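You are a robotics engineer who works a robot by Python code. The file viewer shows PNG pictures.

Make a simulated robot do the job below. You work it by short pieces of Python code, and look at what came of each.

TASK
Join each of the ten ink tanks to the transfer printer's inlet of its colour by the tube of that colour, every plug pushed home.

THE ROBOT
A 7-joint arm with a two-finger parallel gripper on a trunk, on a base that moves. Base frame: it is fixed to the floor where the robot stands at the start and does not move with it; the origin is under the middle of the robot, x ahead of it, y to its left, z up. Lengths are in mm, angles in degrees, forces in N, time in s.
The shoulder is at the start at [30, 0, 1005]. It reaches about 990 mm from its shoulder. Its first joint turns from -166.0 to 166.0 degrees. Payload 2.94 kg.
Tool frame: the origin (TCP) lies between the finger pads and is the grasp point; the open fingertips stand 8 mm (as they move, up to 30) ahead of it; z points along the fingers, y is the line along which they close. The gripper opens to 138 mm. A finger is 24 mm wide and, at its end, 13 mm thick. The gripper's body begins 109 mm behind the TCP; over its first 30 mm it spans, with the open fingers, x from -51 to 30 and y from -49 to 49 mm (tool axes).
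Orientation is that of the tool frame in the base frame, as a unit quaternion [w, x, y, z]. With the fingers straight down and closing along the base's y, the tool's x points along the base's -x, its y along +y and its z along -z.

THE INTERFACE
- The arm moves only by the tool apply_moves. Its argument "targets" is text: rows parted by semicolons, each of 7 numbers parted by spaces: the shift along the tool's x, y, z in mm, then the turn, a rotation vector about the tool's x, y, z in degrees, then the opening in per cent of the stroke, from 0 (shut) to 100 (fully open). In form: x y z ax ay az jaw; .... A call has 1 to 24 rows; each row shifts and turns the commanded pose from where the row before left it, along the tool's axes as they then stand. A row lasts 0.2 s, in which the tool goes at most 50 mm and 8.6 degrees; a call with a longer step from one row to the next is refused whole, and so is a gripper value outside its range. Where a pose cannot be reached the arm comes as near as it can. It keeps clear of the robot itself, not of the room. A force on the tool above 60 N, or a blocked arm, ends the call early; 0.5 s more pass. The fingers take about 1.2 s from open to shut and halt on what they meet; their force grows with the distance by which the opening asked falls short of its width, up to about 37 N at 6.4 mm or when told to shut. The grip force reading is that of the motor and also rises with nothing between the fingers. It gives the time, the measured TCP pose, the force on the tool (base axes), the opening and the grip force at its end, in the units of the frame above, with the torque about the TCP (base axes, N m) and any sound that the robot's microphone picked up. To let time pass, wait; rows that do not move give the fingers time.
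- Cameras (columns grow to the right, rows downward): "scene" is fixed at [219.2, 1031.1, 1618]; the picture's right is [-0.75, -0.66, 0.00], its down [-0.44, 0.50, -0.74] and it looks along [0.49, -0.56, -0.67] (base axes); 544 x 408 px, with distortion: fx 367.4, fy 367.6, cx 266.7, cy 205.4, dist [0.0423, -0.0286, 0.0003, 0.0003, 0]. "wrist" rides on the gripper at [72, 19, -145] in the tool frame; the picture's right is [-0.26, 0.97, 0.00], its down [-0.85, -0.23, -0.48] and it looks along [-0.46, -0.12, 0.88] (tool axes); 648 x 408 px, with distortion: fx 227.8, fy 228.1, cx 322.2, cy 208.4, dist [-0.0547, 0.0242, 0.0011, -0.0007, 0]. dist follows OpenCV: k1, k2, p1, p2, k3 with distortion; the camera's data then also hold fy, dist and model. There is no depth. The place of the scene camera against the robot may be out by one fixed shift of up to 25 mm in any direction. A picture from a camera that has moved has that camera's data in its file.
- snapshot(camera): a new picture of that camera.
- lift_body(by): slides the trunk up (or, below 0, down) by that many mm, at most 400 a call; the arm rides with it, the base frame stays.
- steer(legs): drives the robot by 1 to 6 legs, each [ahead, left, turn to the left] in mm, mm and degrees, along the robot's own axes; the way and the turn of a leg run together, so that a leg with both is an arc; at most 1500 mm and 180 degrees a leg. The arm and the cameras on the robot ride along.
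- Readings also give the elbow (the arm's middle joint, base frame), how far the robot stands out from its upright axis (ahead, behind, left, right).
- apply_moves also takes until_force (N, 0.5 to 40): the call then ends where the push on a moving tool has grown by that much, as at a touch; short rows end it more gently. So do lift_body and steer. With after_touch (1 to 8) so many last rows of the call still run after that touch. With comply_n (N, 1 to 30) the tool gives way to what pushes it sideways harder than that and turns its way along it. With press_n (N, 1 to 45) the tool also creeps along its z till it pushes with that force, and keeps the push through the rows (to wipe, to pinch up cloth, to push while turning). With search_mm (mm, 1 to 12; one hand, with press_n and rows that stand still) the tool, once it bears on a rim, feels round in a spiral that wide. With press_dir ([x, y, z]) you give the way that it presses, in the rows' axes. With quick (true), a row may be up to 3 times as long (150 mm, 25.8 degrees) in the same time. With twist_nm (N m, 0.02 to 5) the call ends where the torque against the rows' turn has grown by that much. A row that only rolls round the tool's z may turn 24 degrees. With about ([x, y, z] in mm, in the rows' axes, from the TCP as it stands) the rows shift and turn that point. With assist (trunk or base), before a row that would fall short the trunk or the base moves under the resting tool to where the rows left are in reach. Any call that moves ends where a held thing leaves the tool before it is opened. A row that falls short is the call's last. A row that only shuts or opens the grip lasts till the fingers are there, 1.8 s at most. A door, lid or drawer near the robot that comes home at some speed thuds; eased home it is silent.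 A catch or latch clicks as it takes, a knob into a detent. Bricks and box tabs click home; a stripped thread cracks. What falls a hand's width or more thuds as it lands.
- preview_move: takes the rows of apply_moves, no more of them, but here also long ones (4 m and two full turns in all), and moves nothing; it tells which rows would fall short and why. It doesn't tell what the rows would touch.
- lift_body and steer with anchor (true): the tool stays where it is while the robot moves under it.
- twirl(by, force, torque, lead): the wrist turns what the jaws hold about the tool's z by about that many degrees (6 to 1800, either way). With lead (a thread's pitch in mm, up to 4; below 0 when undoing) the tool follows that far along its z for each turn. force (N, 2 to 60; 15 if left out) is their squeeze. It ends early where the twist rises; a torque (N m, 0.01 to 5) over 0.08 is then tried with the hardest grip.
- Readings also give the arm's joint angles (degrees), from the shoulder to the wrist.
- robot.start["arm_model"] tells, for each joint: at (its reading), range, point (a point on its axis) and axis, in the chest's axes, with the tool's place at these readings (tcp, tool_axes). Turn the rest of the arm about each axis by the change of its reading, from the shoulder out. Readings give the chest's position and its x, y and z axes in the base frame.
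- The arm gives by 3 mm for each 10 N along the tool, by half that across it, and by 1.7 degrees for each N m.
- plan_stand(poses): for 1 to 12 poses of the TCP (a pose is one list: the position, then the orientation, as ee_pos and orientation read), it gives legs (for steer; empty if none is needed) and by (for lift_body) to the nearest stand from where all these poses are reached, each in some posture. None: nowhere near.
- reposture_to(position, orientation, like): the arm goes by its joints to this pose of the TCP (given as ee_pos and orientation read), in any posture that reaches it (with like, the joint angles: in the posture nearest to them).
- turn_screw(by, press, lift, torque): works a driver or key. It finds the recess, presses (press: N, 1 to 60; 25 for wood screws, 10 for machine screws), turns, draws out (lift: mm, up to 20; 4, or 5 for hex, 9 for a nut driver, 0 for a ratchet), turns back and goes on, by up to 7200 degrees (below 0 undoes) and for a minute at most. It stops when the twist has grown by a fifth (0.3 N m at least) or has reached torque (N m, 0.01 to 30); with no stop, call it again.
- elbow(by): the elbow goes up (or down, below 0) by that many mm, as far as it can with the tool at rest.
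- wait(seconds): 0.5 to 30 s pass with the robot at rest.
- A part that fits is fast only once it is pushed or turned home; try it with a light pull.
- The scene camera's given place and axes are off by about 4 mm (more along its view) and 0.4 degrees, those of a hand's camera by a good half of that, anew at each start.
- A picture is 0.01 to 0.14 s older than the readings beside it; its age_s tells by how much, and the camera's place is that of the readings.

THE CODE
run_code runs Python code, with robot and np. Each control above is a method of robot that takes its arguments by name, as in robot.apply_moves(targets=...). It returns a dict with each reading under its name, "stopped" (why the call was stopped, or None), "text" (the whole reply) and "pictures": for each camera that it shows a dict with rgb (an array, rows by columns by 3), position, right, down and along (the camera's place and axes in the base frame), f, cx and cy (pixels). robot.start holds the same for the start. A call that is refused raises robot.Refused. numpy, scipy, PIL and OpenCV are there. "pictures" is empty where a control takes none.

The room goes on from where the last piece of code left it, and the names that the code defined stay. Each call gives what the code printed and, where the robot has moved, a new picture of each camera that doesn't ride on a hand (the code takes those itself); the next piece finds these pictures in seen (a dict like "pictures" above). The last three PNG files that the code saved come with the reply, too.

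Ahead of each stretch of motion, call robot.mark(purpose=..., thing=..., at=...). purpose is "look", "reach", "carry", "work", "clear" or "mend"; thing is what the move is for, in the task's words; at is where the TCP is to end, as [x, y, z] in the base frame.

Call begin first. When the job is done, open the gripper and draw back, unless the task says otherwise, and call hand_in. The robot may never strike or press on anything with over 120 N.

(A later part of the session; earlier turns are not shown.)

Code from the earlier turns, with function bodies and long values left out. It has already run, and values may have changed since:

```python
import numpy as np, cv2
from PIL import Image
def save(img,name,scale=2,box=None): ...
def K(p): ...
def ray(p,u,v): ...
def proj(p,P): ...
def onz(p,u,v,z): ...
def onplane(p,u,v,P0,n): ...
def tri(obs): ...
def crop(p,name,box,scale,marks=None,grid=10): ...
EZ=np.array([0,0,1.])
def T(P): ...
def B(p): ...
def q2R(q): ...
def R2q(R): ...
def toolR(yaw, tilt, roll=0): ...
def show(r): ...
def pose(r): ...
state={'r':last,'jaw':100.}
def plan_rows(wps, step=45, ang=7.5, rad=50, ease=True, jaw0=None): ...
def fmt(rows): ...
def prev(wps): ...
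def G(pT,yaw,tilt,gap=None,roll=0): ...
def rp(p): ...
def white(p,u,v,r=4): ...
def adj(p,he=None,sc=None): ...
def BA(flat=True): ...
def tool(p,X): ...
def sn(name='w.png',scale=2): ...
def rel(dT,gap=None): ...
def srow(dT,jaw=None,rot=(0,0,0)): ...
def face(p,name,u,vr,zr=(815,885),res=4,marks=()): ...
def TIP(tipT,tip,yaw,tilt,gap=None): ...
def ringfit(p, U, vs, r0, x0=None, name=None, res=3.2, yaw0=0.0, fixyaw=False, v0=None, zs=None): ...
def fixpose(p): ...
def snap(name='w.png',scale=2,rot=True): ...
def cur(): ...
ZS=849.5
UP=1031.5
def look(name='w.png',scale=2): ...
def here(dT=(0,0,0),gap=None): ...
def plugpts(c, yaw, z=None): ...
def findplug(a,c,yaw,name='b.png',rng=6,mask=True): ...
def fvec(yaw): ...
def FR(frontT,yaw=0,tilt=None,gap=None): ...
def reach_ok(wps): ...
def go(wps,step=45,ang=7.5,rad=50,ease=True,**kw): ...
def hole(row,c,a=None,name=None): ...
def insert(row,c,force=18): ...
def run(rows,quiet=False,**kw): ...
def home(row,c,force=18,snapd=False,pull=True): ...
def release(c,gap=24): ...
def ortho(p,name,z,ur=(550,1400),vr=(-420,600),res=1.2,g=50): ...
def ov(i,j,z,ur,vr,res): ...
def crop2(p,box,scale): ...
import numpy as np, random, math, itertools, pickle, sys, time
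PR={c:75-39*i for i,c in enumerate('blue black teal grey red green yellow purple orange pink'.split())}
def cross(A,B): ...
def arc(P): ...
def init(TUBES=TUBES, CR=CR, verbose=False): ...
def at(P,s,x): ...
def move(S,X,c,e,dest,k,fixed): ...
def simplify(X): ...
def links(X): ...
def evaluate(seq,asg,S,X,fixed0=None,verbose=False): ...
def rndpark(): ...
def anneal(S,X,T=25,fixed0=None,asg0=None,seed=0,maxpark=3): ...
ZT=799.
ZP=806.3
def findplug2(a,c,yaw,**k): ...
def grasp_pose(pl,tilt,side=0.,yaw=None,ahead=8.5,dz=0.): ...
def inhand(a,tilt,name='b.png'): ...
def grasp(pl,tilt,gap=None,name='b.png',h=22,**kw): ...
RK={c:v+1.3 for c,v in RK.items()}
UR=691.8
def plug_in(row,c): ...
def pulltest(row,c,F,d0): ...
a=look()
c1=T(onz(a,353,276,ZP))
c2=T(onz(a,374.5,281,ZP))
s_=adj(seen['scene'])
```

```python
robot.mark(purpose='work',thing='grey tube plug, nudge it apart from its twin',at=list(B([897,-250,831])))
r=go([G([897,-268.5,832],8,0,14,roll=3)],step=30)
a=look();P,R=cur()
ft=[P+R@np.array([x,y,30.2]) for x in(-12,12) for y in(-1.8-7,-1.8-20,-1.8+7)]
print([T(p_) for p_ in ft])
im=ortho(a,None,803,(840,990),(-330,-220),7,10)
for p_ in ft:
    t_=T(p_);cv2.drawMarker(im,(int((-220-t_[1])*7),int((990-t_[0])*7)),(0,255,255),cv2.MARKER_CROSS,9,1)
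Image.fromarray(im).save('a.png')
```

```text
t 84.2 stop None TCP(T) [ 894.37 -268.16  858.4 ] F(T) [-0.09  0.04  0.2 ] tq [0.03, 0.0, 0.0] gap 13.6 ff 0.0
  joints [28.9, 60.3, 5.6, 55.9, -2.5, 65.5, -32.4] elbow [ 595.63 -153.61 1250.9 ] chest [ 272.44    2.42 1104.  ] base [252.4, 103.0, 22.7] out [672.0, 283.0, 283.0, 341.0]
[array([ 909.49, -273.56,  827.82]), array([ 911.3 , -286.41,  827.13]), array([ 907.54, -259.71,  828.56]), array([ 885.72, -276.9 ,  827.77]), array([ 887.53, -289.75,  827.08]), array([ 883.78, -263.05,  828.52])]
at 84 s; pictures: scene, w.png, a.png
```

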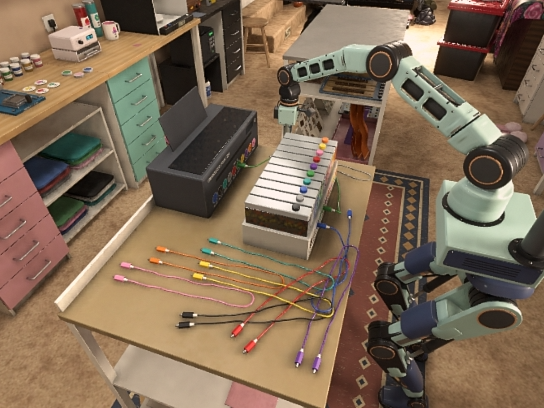

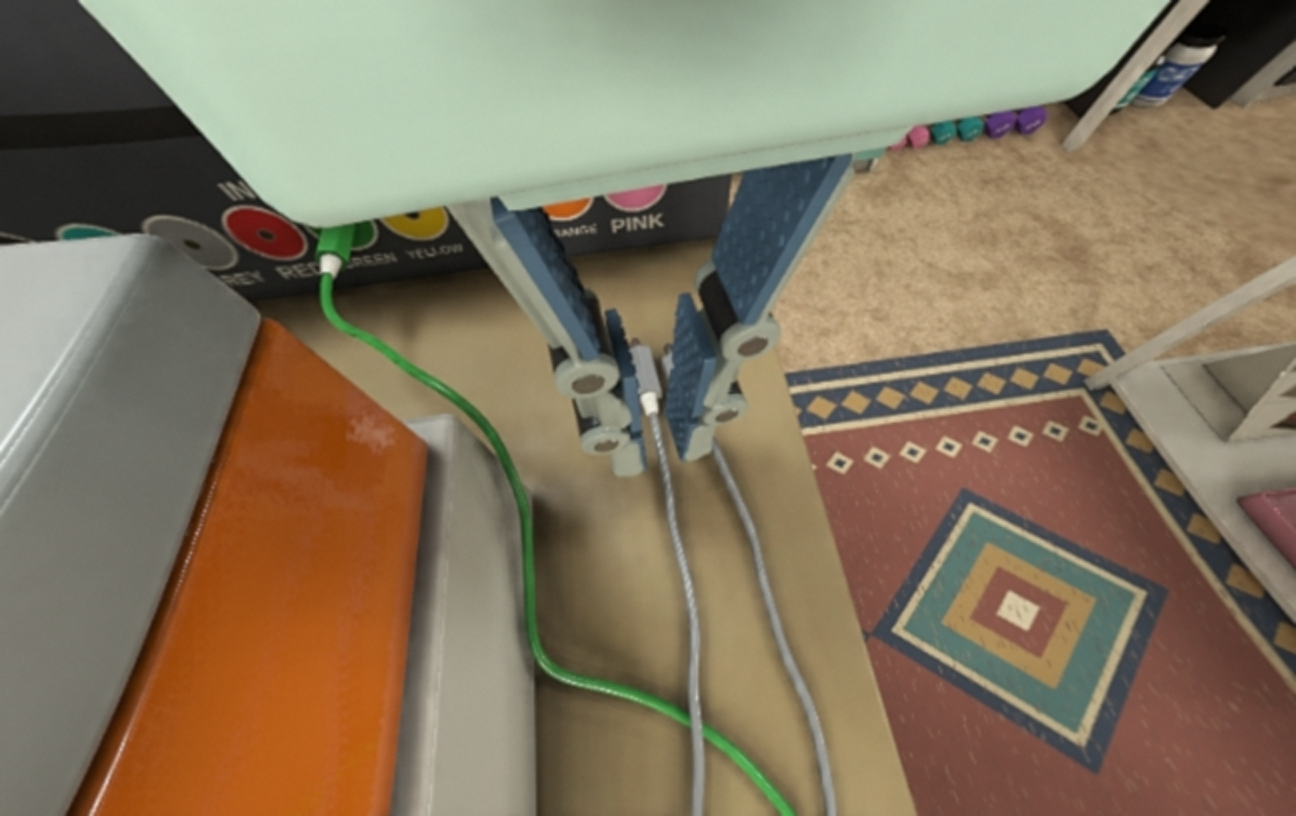

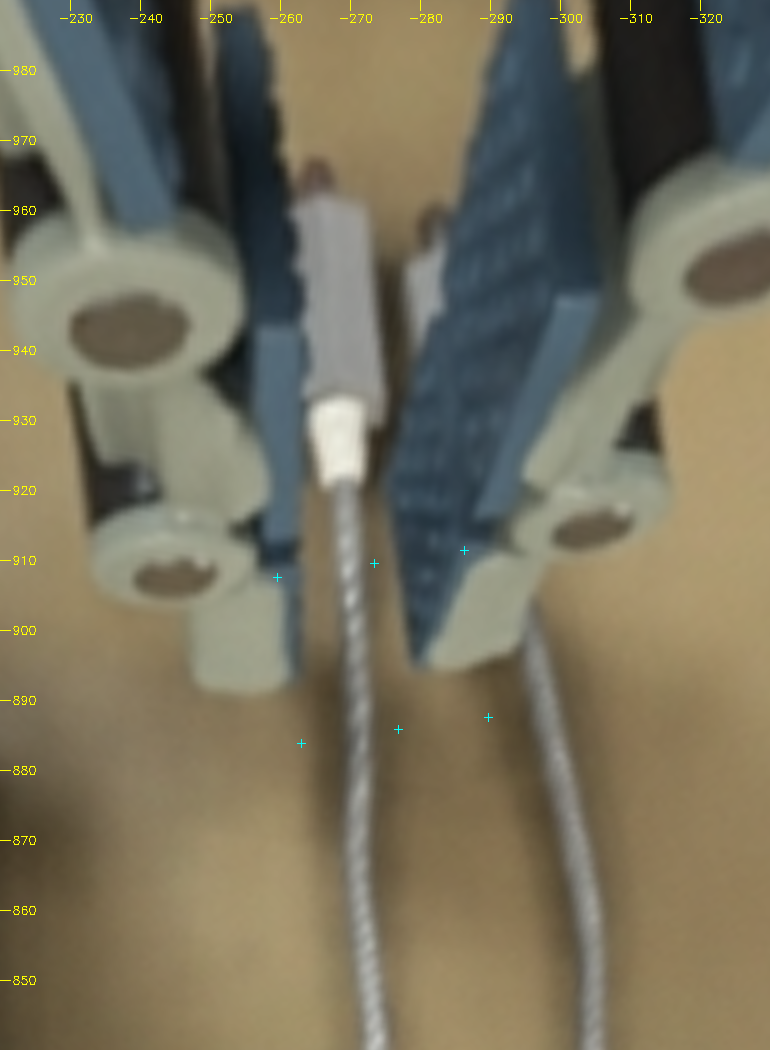

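```python
robot.mark(purpose='look',thing='crossing of the green and grey tubes',at=list(B([810,-272,890])))
r=go([G([810,-272,865],8,-4,14,roll=2)],step=35)
a=look();ortho(a,'a.png',803,(620,900),(-345,-190),4.5,20);
```

```text
t 85.5 stop None TCP(T) [ 809.42 -272.34  891.3 ] F(T) [-1.08  0.54  1.1 ] tq [-0.02, -0.01, 0.0] gap 13.6 ff 0.1
  joints [31.0, 46.5, 3.8, 77.1, -4.2, 60.6, -33.4] elbow [ 549.73 -140.68 1325.8 ] chest [ 272.67    2.43 1103.9 ] base [252.4, 103.0, 22.7] out [602.0, 283.0, 283.0, 335.0]
at 85 s; pictures: scene, w.png, a.png
```

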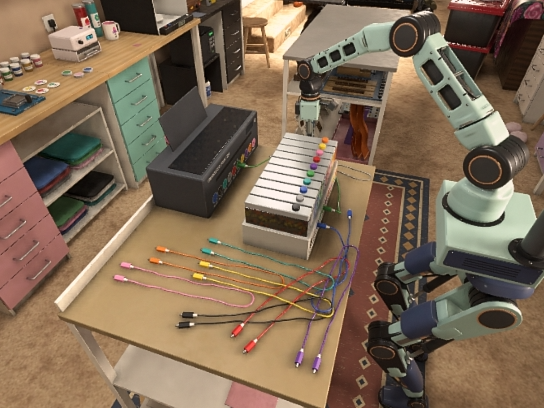

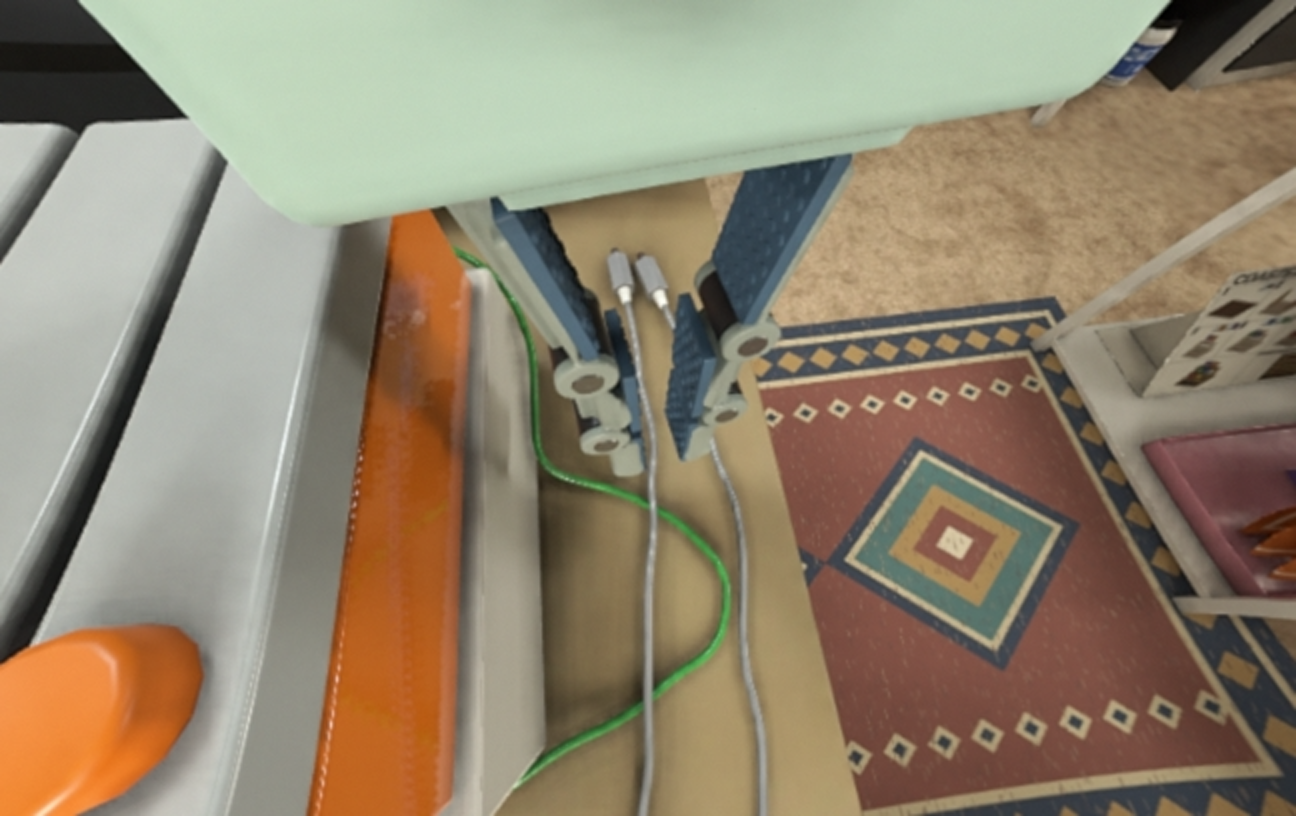

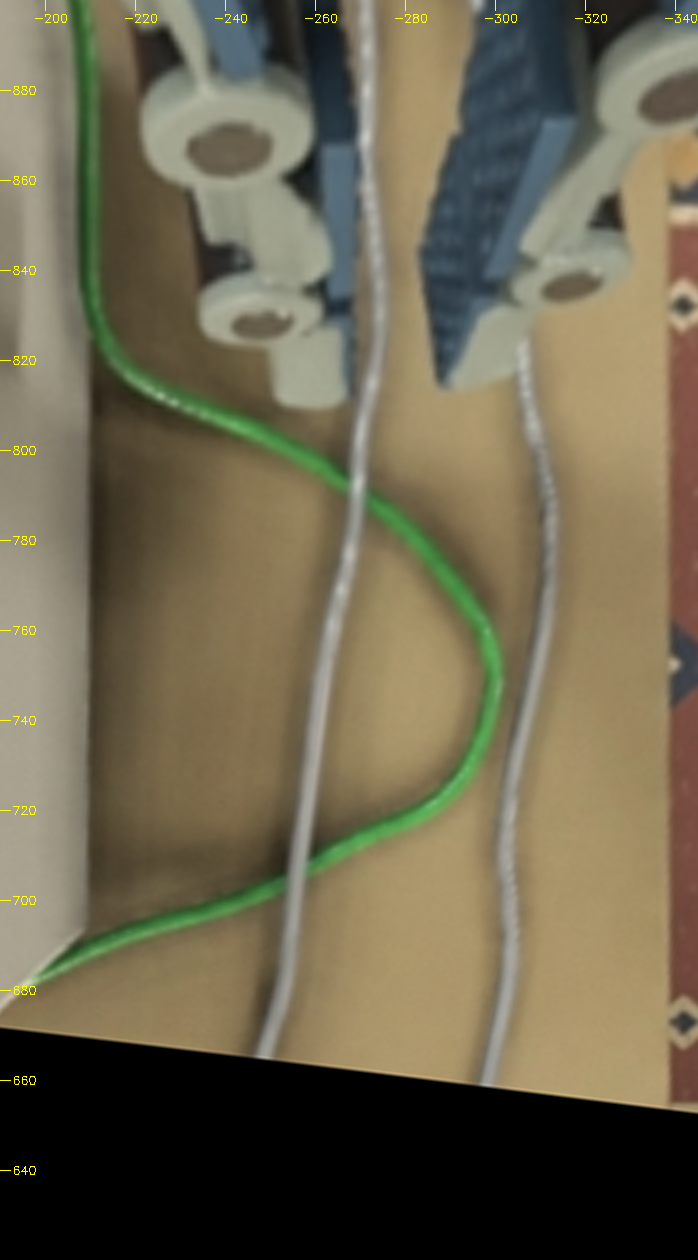

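```python
robot.mark(purpose='work',thing='grey tube plug, nudge it apart from its twin',at=list(B([895,-250,831])))
Rn=toolR(8,0,3)
r=go([(B([894,-270,858]),Rn,14),(B([894.4,-270,838]),Rn,14)],step=30,rad=15)
P,R=cur();print(T(P))
r=go([(B([894.4,-270,831]),Rn,14),(B([893,-249,831]),Rn,14)],step=8,rad=2)
robot.mark(purpose='reach',thing='grey tube plug',at=list(B([935,-250,833])))
r=go([here([0,-3,22],16),G([925,-256,848],8,8,26)],step=20,rad=10)
a=look();ortho(a,'a.png',806,(840,990),(-330,-220),6,10);
```

```text
t 86.8 stop None TCP(T) [ 894.92 -269.46  838.4 ] F(T) [ 0.72 -0.08 -0.5 ] tq [0.0, -0.03, 0.0] gap 13.6 ff 0.1
  joints [28.8, 62.5, 5.3, 55.1, -2.4, 64.6, -32.6] elbow [ 603.26 -152.6  1240.6 ] chest [ 272.67    2.43 1104.  ] base [252.3, 103.0, 22.7] out [674.0, 283.0, 283.0, 342.0]
[ 896.23 -267.98  839.34]
t 88.1 stop None TCP(T) [ 891.84 -253.34  829.8 ] F(T) [-0.96  0.28 -0.2 ] tq [0.02, -0.01, -0.03] gap 13.6 ff 0.0
  joints [27.7, 60.4, 5.3, 60.9, -2.4, 60.1, -31.3] elbow [ 599.36 -148.11 1255.3 ] chest [ 272.67    2.43 1103.9 ] base [252.4, 103.0, 22.7] out [669.0, 283.0, 283.0, 322.0]
t 90.1 stop None TCP(T) [ 921.16 -257.63  873.9 ] F(T) [ 0.87 -0.24 -0.9 ] tq [-0.01, 0.04, 0.01] gap 25.5 ff 0.0
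  joints [28.8, 55.4, 6.6, 63.4, -1.0, 54.9, -32.0] elbow [ 583.71 -143.08 1276.8 ] chest [ 272.67    2.43 1104.  ] base [252.4, 103.0, 22.7] out [680.0, 283.0, 283.0, 322.0]
at 90 s; pictures: scene, w.png, a.png
```

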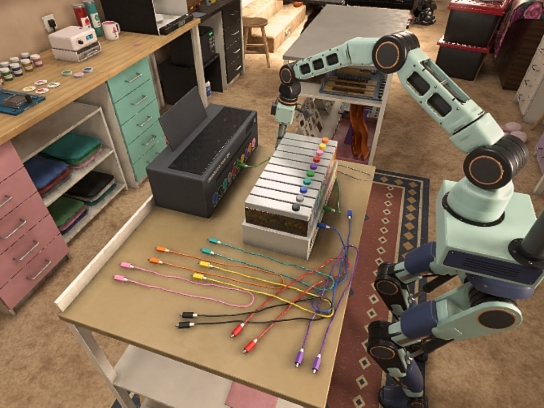

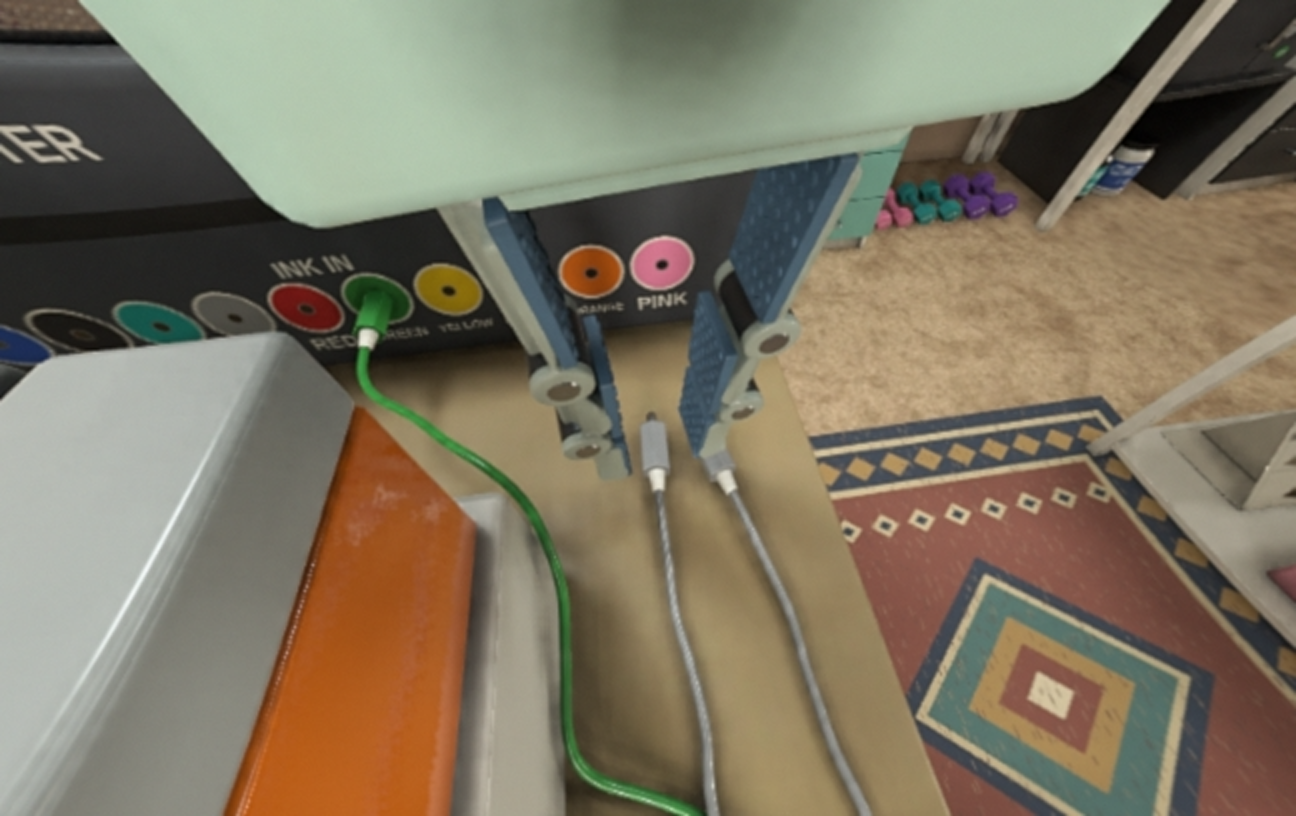

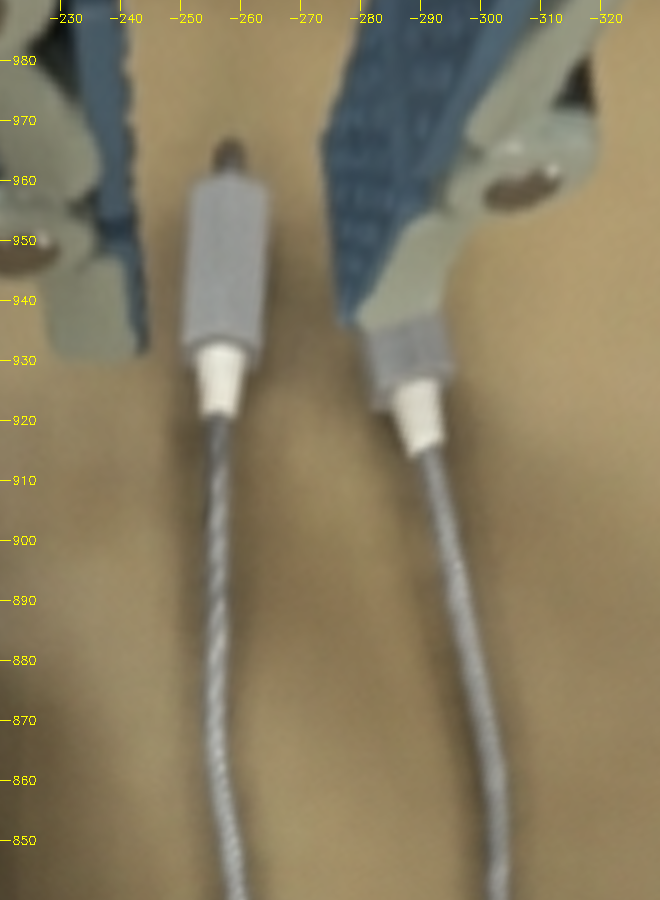

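```python
pl=findplug2(a,(931,-256.6),-3,rng=2,name=None,mask=False)
Pg,Rg=grasp_pose(pl,10,side=2.3,yaw=3)
r=go([(Pg+B([-16,-.8,22]),Rg,22),(Pg+B([-13,-.7,9]),Rg,22)],step=18,rad=8)
a=look(None);print(T(a['P']-Pg))
r=go([(Pg+B([-10,-.5,1]),Rg,22),(Pg,Rg,22)],step=5,rad=3,until_force=5)
if not r['stopped']:
    r=run([[0,0,0,0,0,0,0]]);a=inhand(look(None),10)
a=look()
```

```text
plug rear [ 933.  -254.6   -3. ] score 0.00
plug rear [ 930.75 -256.85   -2.25] score 1.32
t 91.1 stop None TCP(T) [ 919.67 -255.73  840.8 ] F(T) [-0.13 -0.06  0.7 ] tq [0.02, 0.04, 0.0] gap 22.6 ff 0.1
  joints [28.0, 56.2, 5.4, 68.1, -0.2, 47.2, -27.7] elbow [ 590.1  -140.05 1273.3 ] chest [ 272.7     2.53 1104.  ] base [252.4, 103.0, 22.7] out [675.0, 283.0, 283.0, 313.0]
[-12.42   0.48   7.96]
t 92.5 stop None TCP(T) [ 933.65 -255.56  832.6 ] F(T) [-0.24  0.21  1.  ] tq [0.0, 0.0, -0.03] gap 22.6 ff 0.1
  joints [27.6, 58.7, 5.5, 64.3, -0.1, 47.9, -27.6] elbow [ 594.73 -140.09 1264.  ] chest [ 272.7     2.53 1103.9 ] base [252.4, 103.0, 22.7] out [687.0, 283.0, 283.0, 315.0]
t 93.3 stop None TCP(T) [ 934.09 -256.06  834.  ] F(T) [-0.09 -0.5   2.  ] tq [-0.04, -0.04, -0.01] gap 14.3 ff 36.3
  joints [27.6, 58.6, 5.5, 64.3, -0.1, 48.0, -27.6] elbow [ 593.18 -141.51 1262.8 ] chest [ 272.39    2.55 1104.  ] base [252.4, 103.0, 22.7] out [687.0, 283.0, 283.0, 315.0]
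plug rear [ 930.93 -257.17   -4.29] score 0.87
front in tool [-17.    -2.73  31.61] yaw diff -7.5
at 93 s; pictures: scene, b.png, w.png
```

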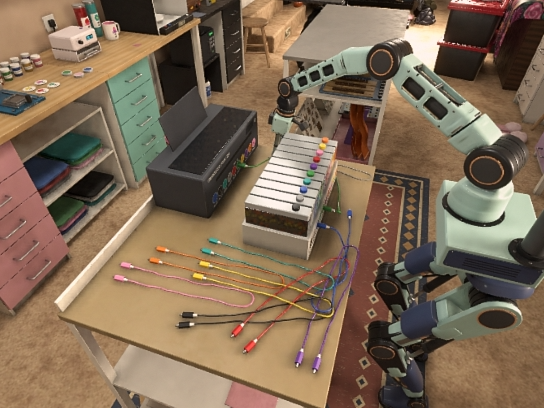

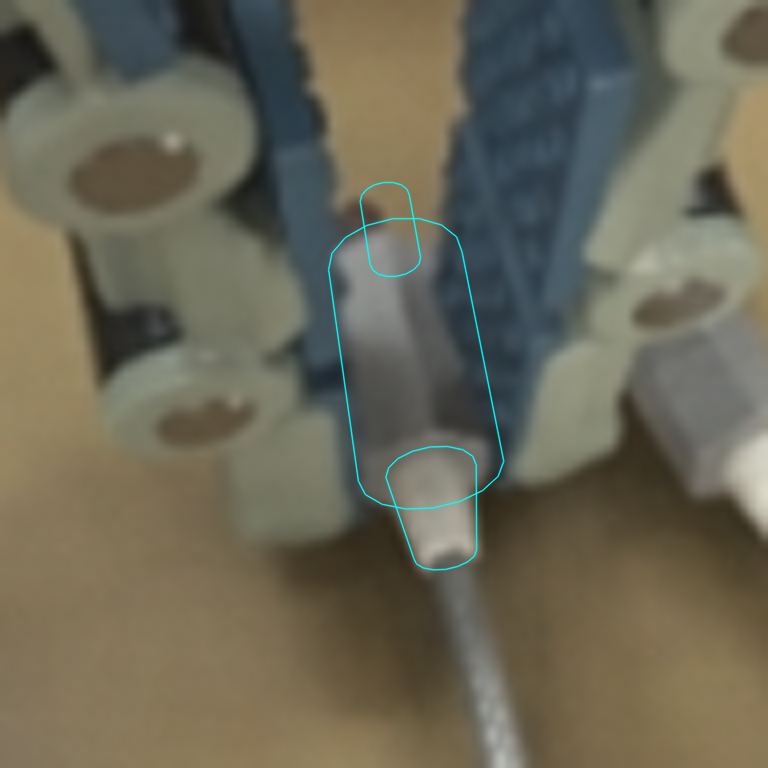

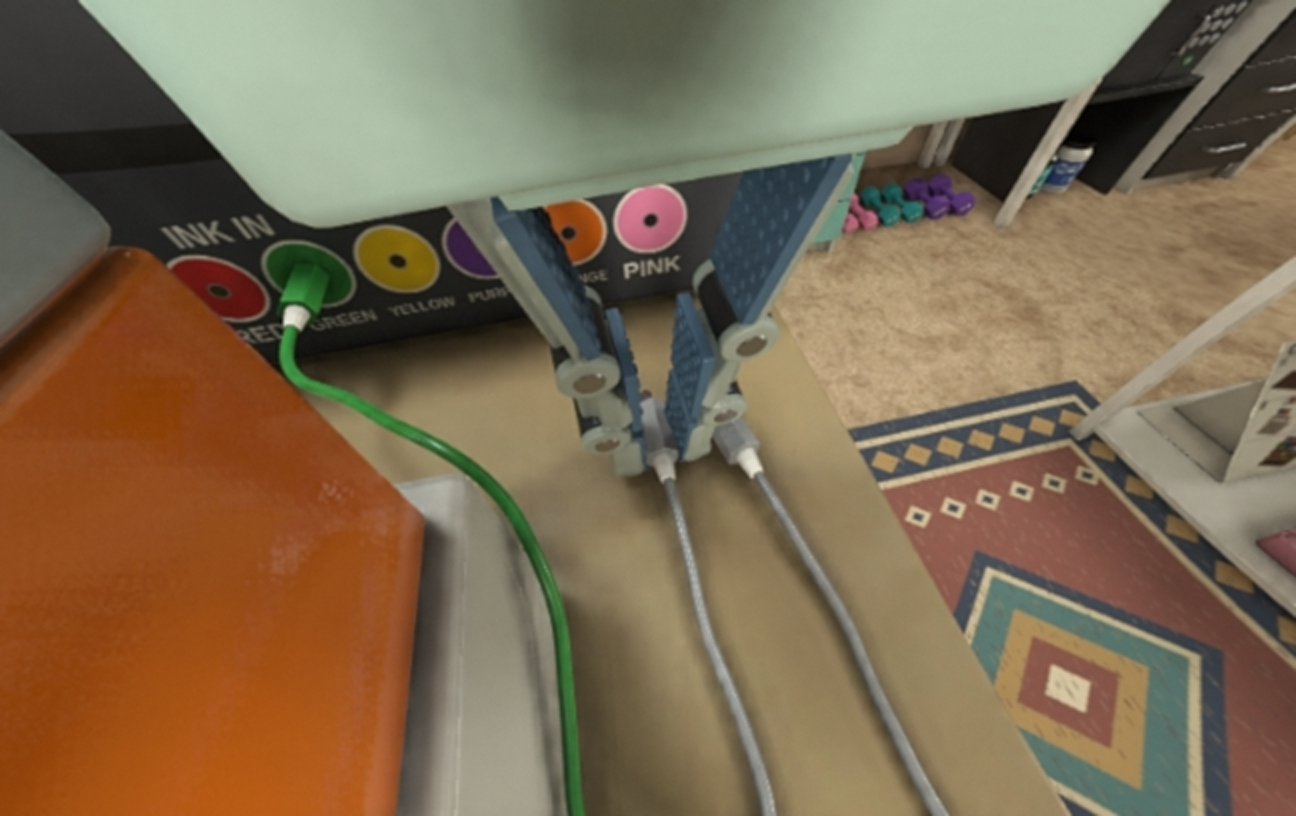

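```python
robot.mark(purpose='carry',thing='grey tube plug to the printer inlet',at=list(FR([UP-16,PR['grey'],ZS])[0]))
r=go([G([945,-250,870],5,10),G([965,-165,900],20,10)],step=30)
a=look()
```

```text
t 95.2 stop None TCP(T) [ 959.03 -166.59  922.7 ] F(T) [-0.8  -0.11 -0.2 ] tq [-0.02, -0.03, 0.04] gap 14.3 ff 36.8
  joints [22.7, 52.5, 10.0, 61.2, -2.1, 59.0, -35.4] elbow [ 589.64 -108.37 1296.4 ] chest [ 272.7     2.53 1103.9 ] base [252.4, 103.0, 22.7] out [717.0, 283.0, 283.0, 283.0]
at 95 s; pictures: scene, w.png
```

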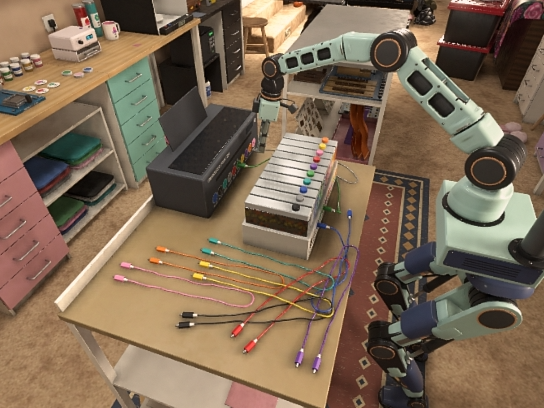

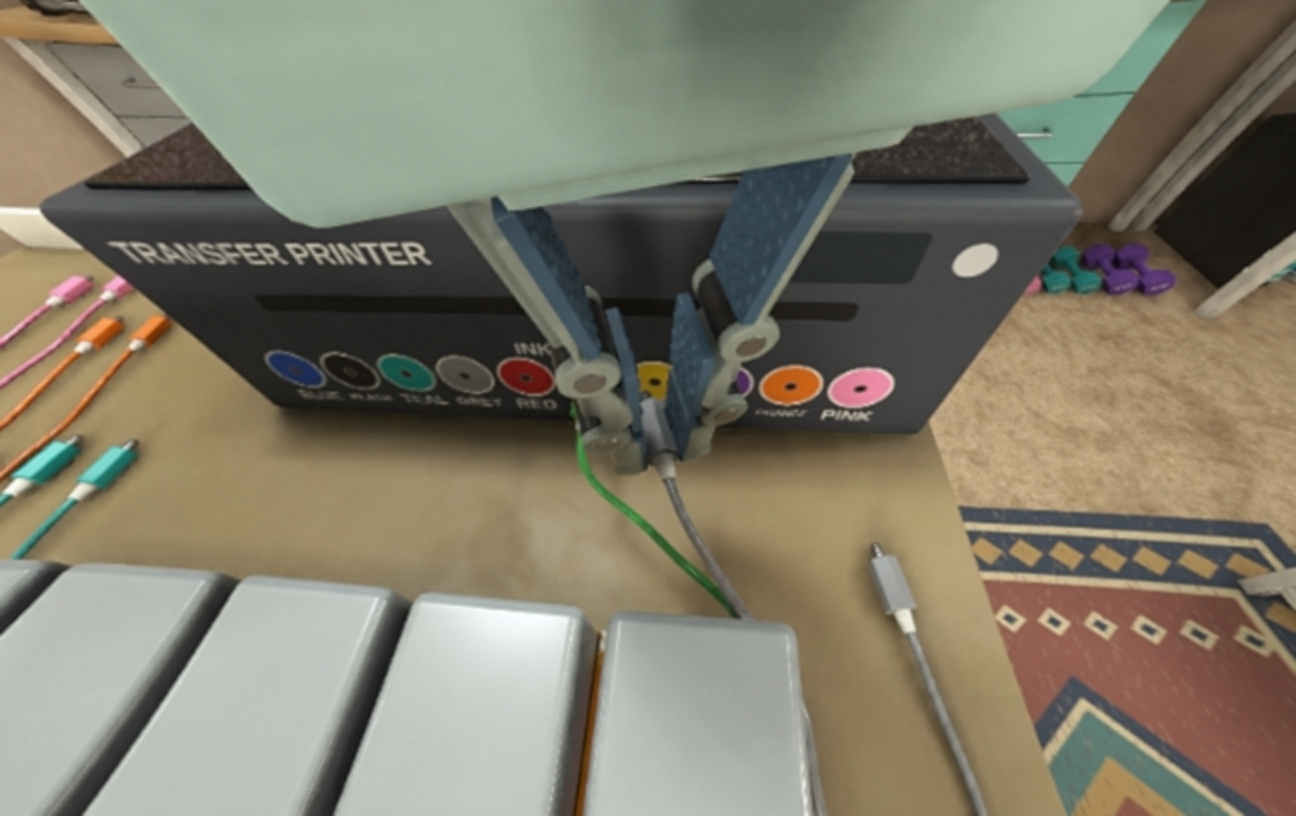

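```python
r=go([G([975,-60,885],12,10),FR([UP-22,PR['grey'],ZS+6]),FR([UP-16,PR['grey'],ZS])],step=30,rad=25)
H,a,d=hole('P','grey');a=look()
```

```text
t 97.0 stop None TCP(T) [994.76 -42.11 877.1 ] F(T) [-0.22 -0.02 -1.2 ] tq [0.01, -0.01, 0.0] gap 14.3 ff 36.7
  joints [5.8, 56.2, 2.3, 61.4, -1.5, 52.2, -3.0] elbow [ 619.06  -24.6  1277.7 ] chest [ 272.76    2.4  1104.  ] base [252.4, 103.0, 22.7] out [750.0, 283.0, 283.0, 283.0]
ringfit [-0.13 -0.37 -0.26  0.3  15.56  0.38] sd [0.07 0.07 0.09 0.03 0.03 0.04] n 286 mad 0.2155798558860882
hole T [1031.37  -42.07  849.24] in tool [-30.76  -1.01  33.09] to go [13.81  0.95  1.  ]
at 97 s; pictures: scene, w.png
```

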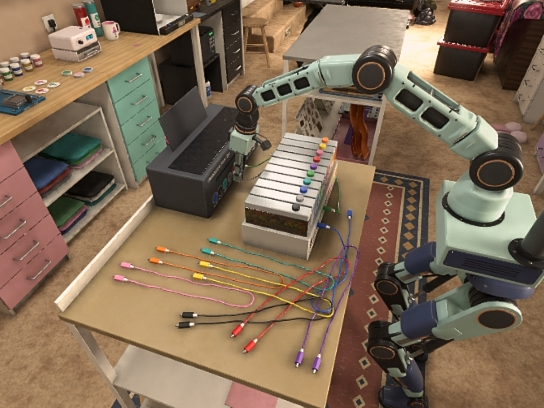

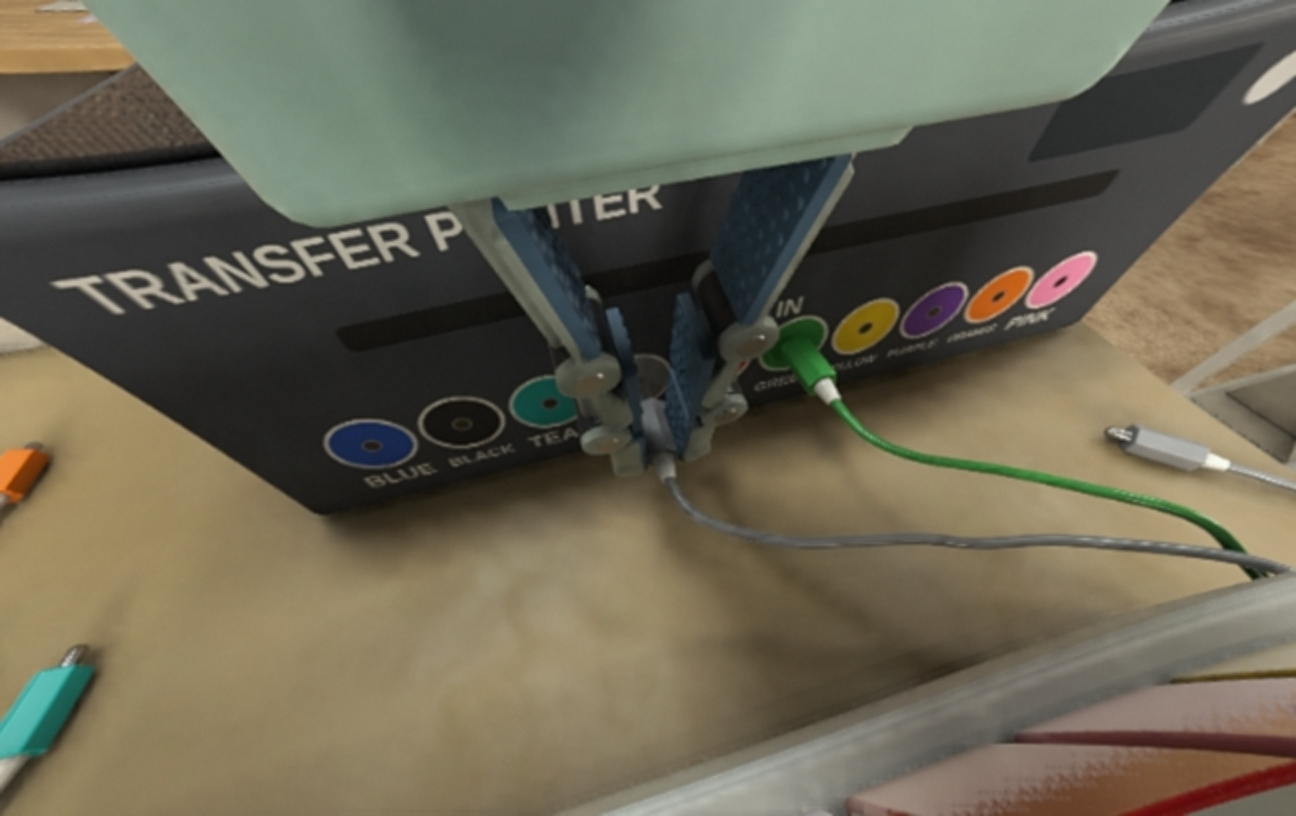

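```python
ok=plug_in('P','grey');a=look()
print(T(onz(a,605,231,ZP)),T(onz(a,556,218,ZP)))
```

```text
ringfit [-0.13 -0.37 -0.26  0.3  15.56  0.38] sd [0.07 0.07 0.09 0.03 0.03 0.04] n 286 mad 0.2155798558860882
hole T [1031.37  -42.07  849.24] in tool [-30.76  -1.01  33.09] to go [13.81  0.95  1.  ]
F [-1.34 -0.11 -1.  ]
ringfit [-0.1   0.34  0.13  0.16 15.55  0.3 ] sd [0.07 0.07 0.09 0.04 0.03 0.05] n 280 mad 0.20389580542100652
hole T [1031.4   -41.36  849.63] in tool [-23.82  -1.99  34.31] to go [ 7.19  0.   -1.45]
  >> ['heard: snap']
F [-12.92   1.66   0.7 ] snap True
ringfit [-0.4   0.43 -1.    0.21 15.55  0.24] sd [0.06 0.07 0.09 0.03 0.03 0.04] n 300 mad 0.23893066721409806
hole T [1031.1   -41.27  848.5 ] in tool [-15.78  -2.87  32.69] to go [-1.03 -0.86 -1.26]
pull 9.609605362004698 [ 7.1   1.47 -3.06]
ringfit [-0.11  0.5  -0.68  0.24 15.56  0.32] sd [0.06 0.07 0.09 0.03 0.03 0.04] n 296 mad 0.21453998641948238
hole T [1031.39  -41.2   848.82] in tool [-15.64  -2.68  33.26] to go [-1.03 -0.67 -1.87]
HELD
[ 951.02 -298.52  806.3 ] [ 975.38 -270.01  806.3 ]
at 101 s; pictures: scene, w.png
```

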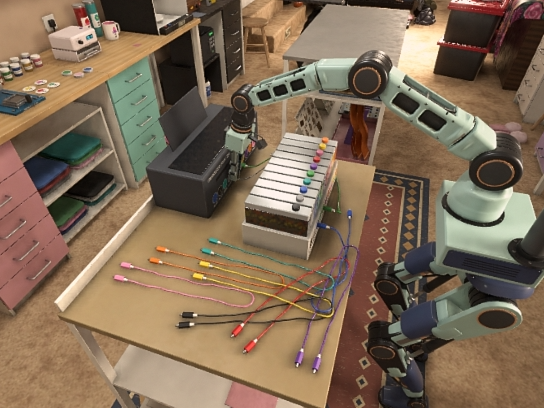

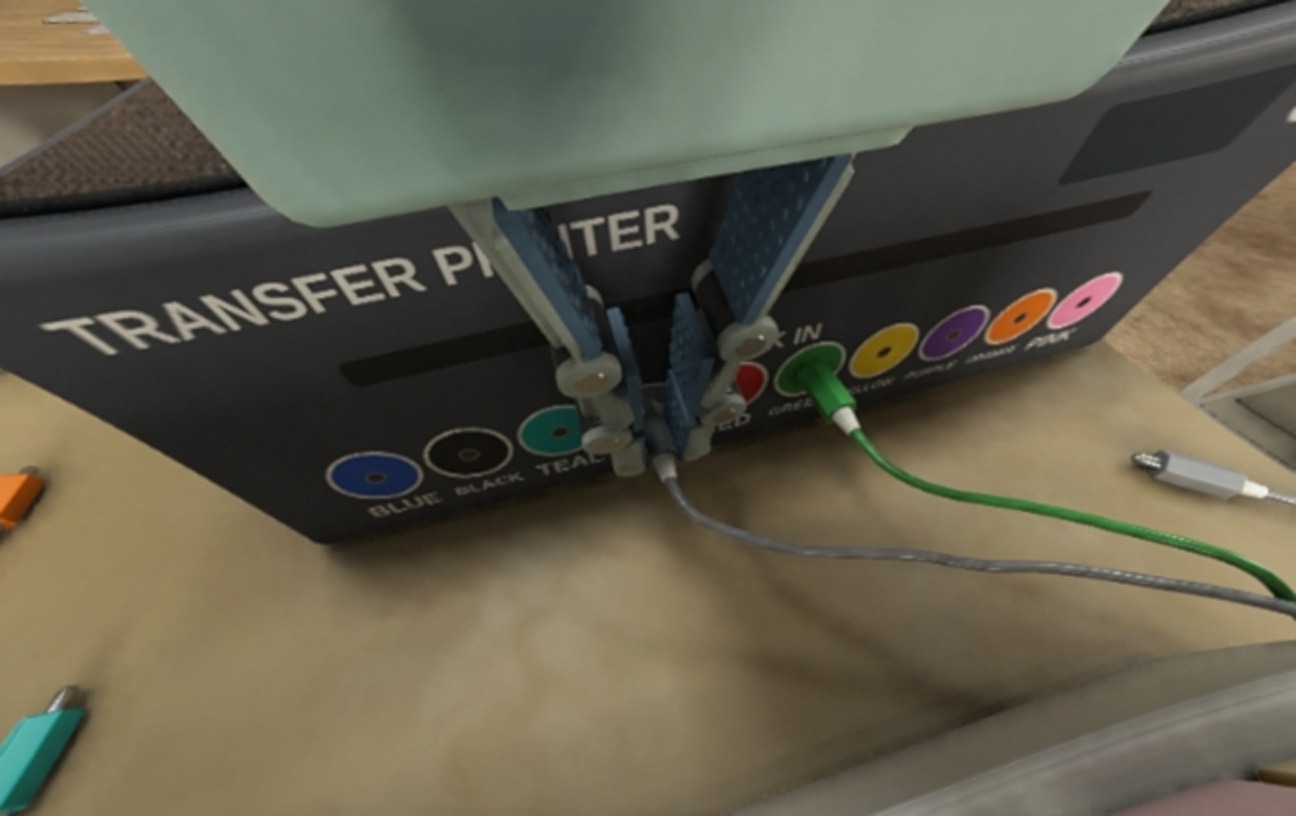

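```python
def pulltest(row,c,F,d0):
    b=-F[0]*.48+1.7
    r=run([srow([-b/3,0,0])]*3+[srow([0,0,0])]*3,quiet=True);Fm=T(r['mean force']);print('pull',b,Fm);pop='pop' in r['text']
    if Fm[0]<1.2 and not pop:
        b=(3-Fm[0])*.6;r=run([srow([-b,0,0])]+[srow([0,0,0])]*3,quiet=True);Fm=T(r['mean force']);print('pull more',b,Fm);pop='pop' in r['text']
    H,a,d=hole(row,c);ok=not pop and abs(d[0]-d0[0])<.8 and Fm[0]>1
    print('HELD' if ok else 'CHECK');return ok
def from_px(a,boot,tip):
    b=T(onz(a,*boot,ZP));t=T(onz(a,*tip,ZP));yaw=np.degrees(np.arctan2(t[1]-b[1],t[0]-b[0]));c=b+fvec(yaw)*4.5
    print('from px',c[:2],yaw,'len',np.linalg.norm(t-b));return np.array([c[0],c[1],yaw])
def above(pl,tilt,h=50,gap=28,back=6,**k):
    P,R=grasp_pose(pl,tilt,**k);return (P+EZ*h-B(fvec(pl[2]))*back,R,gap)
pl=from_px(a,(627,245),(568,230))
release('grey')
robot.mark(purpose='reach',thing='grey tube, second plug',at=list(grasp_pose(pl,12)[0]))
r=go([here([-3,0,48]),G([965,-200,905],15,12,28),above(pl,12,55)],step=40)
a=look();pl=findplug2(a,pl[:2],pl[2],mask=False)
```

```text
from px [ 938.05 -297.35] 51.255465580362 len 41.28106885497418
t 105.4 stop None TCP(T) [ 928.83 -300.32  890.7 ] F(T) [ 0.57 -0.45 -0.1 ] tq [-0.01, 0.0, -0.01] gap 28.1 ff 0.0
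  joints [36.9, 66.2, 17.3, 41.0, -4.5, 72.3, -79.0] elbow [ 587.77 -191.74 1220.1 ] chest [ 273.41    2.13 1104.1 ] base [252.4, 103.0, 22.7] out [694.0, 283.0, 283.0, 406.0]
plug rear [ 940.3  -298.85   47.51] score 1.00
plug rear [ 940.3  -298.6    48.26] score 1.14
at 105 s; pictures: scene, w.png, b.png
```

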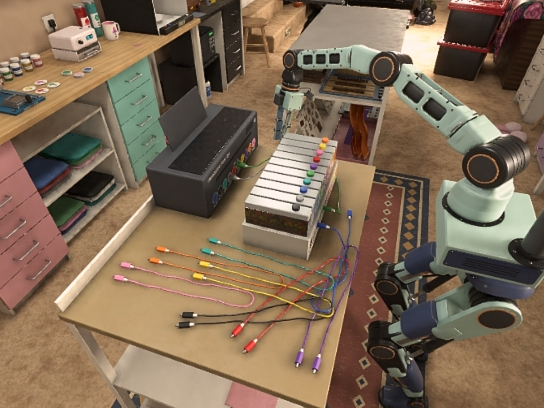

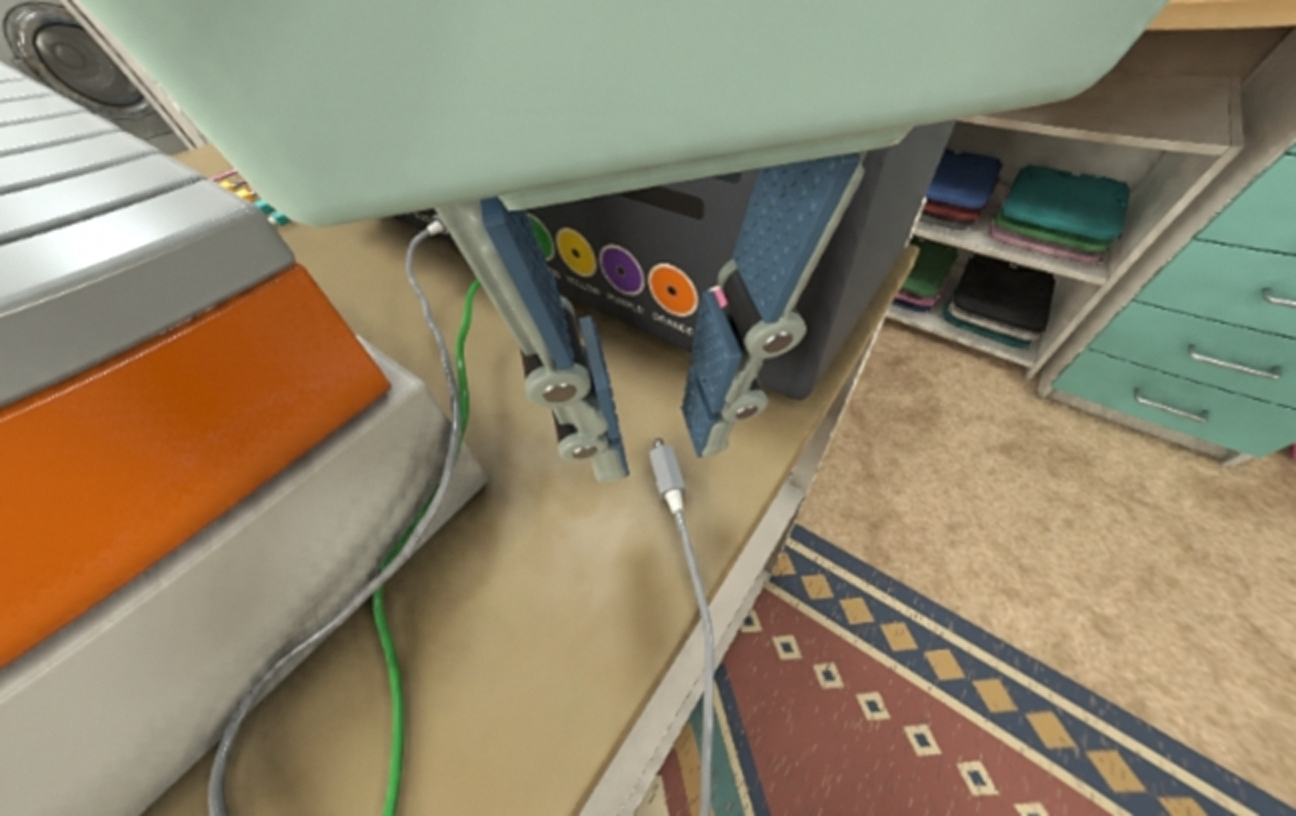

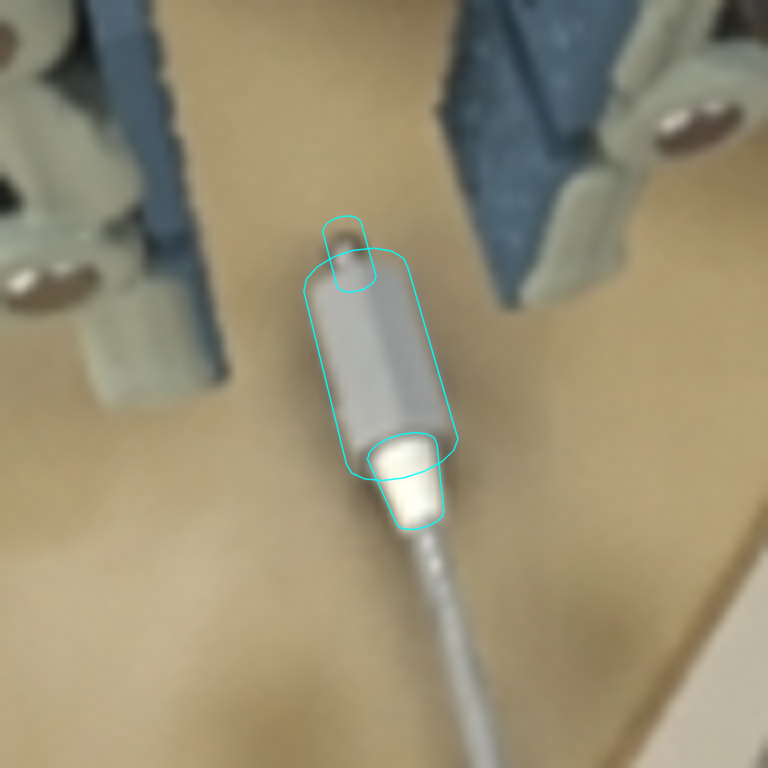

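```python
a=grasp(pl,12,gap=28)
assert 13<state['r']['finger_gap']<16.5
robot.mark(purpose='carry',thing='grey tube plug to the grey tank',at=list(FR([UR-16,RK['grey'],ZS])[0]))
r=go([here([-2,5,60]),G([940,-230,935],70,12),G([940,0,940],88,12),G([940,235,925],85,12)],step=38,rad=60)
a=look()
```

```text
t 107.2 stop None TCP(T) [ 941.72 -296.46  832.8 ] F(T) [-0.2   0.84  0.1 ] tq [0.0, -0.01, -0.02] gap 15.0 ff 36.2
  joints [35.6, 71.5, 16.4, 39.9, -4.3, 66.9, -76.3] elbow [ 598.28 -192.43 1186.4 ] chest [ 273.5    2.1 1104. ] base [252.4, 103.0, 22.7] out [704.0, 283.0, 283.0, 399.0]
grasp err [ 1.04 -0.09 -0.17]
plug rear [ 941.   -298.82   51.  ] score 0.97
front in tool [-17.99  -1.61  31.  ] yaw diff 3.0
t 111.2 stop None TCP(T) [935.67 229.4  950.1 ] F(T) [-0.89 -0.07 -0.5 ] tq [-0.01, 0.01, -0.01] gap 15.0 ff 37.1
  joints [-3.5, 54.4, 23.9, 56.0, -8.7, 67.1, -64.7] elbow [ 609.59   38.44 1286.3 ] chest [ 273.5    2.1 1104.1] base [252.4, 103.0, 22.7] out [713.0, 283.0, 283.0, 283.0]
at 111 s; pictures: scene, b.png, w.png
```

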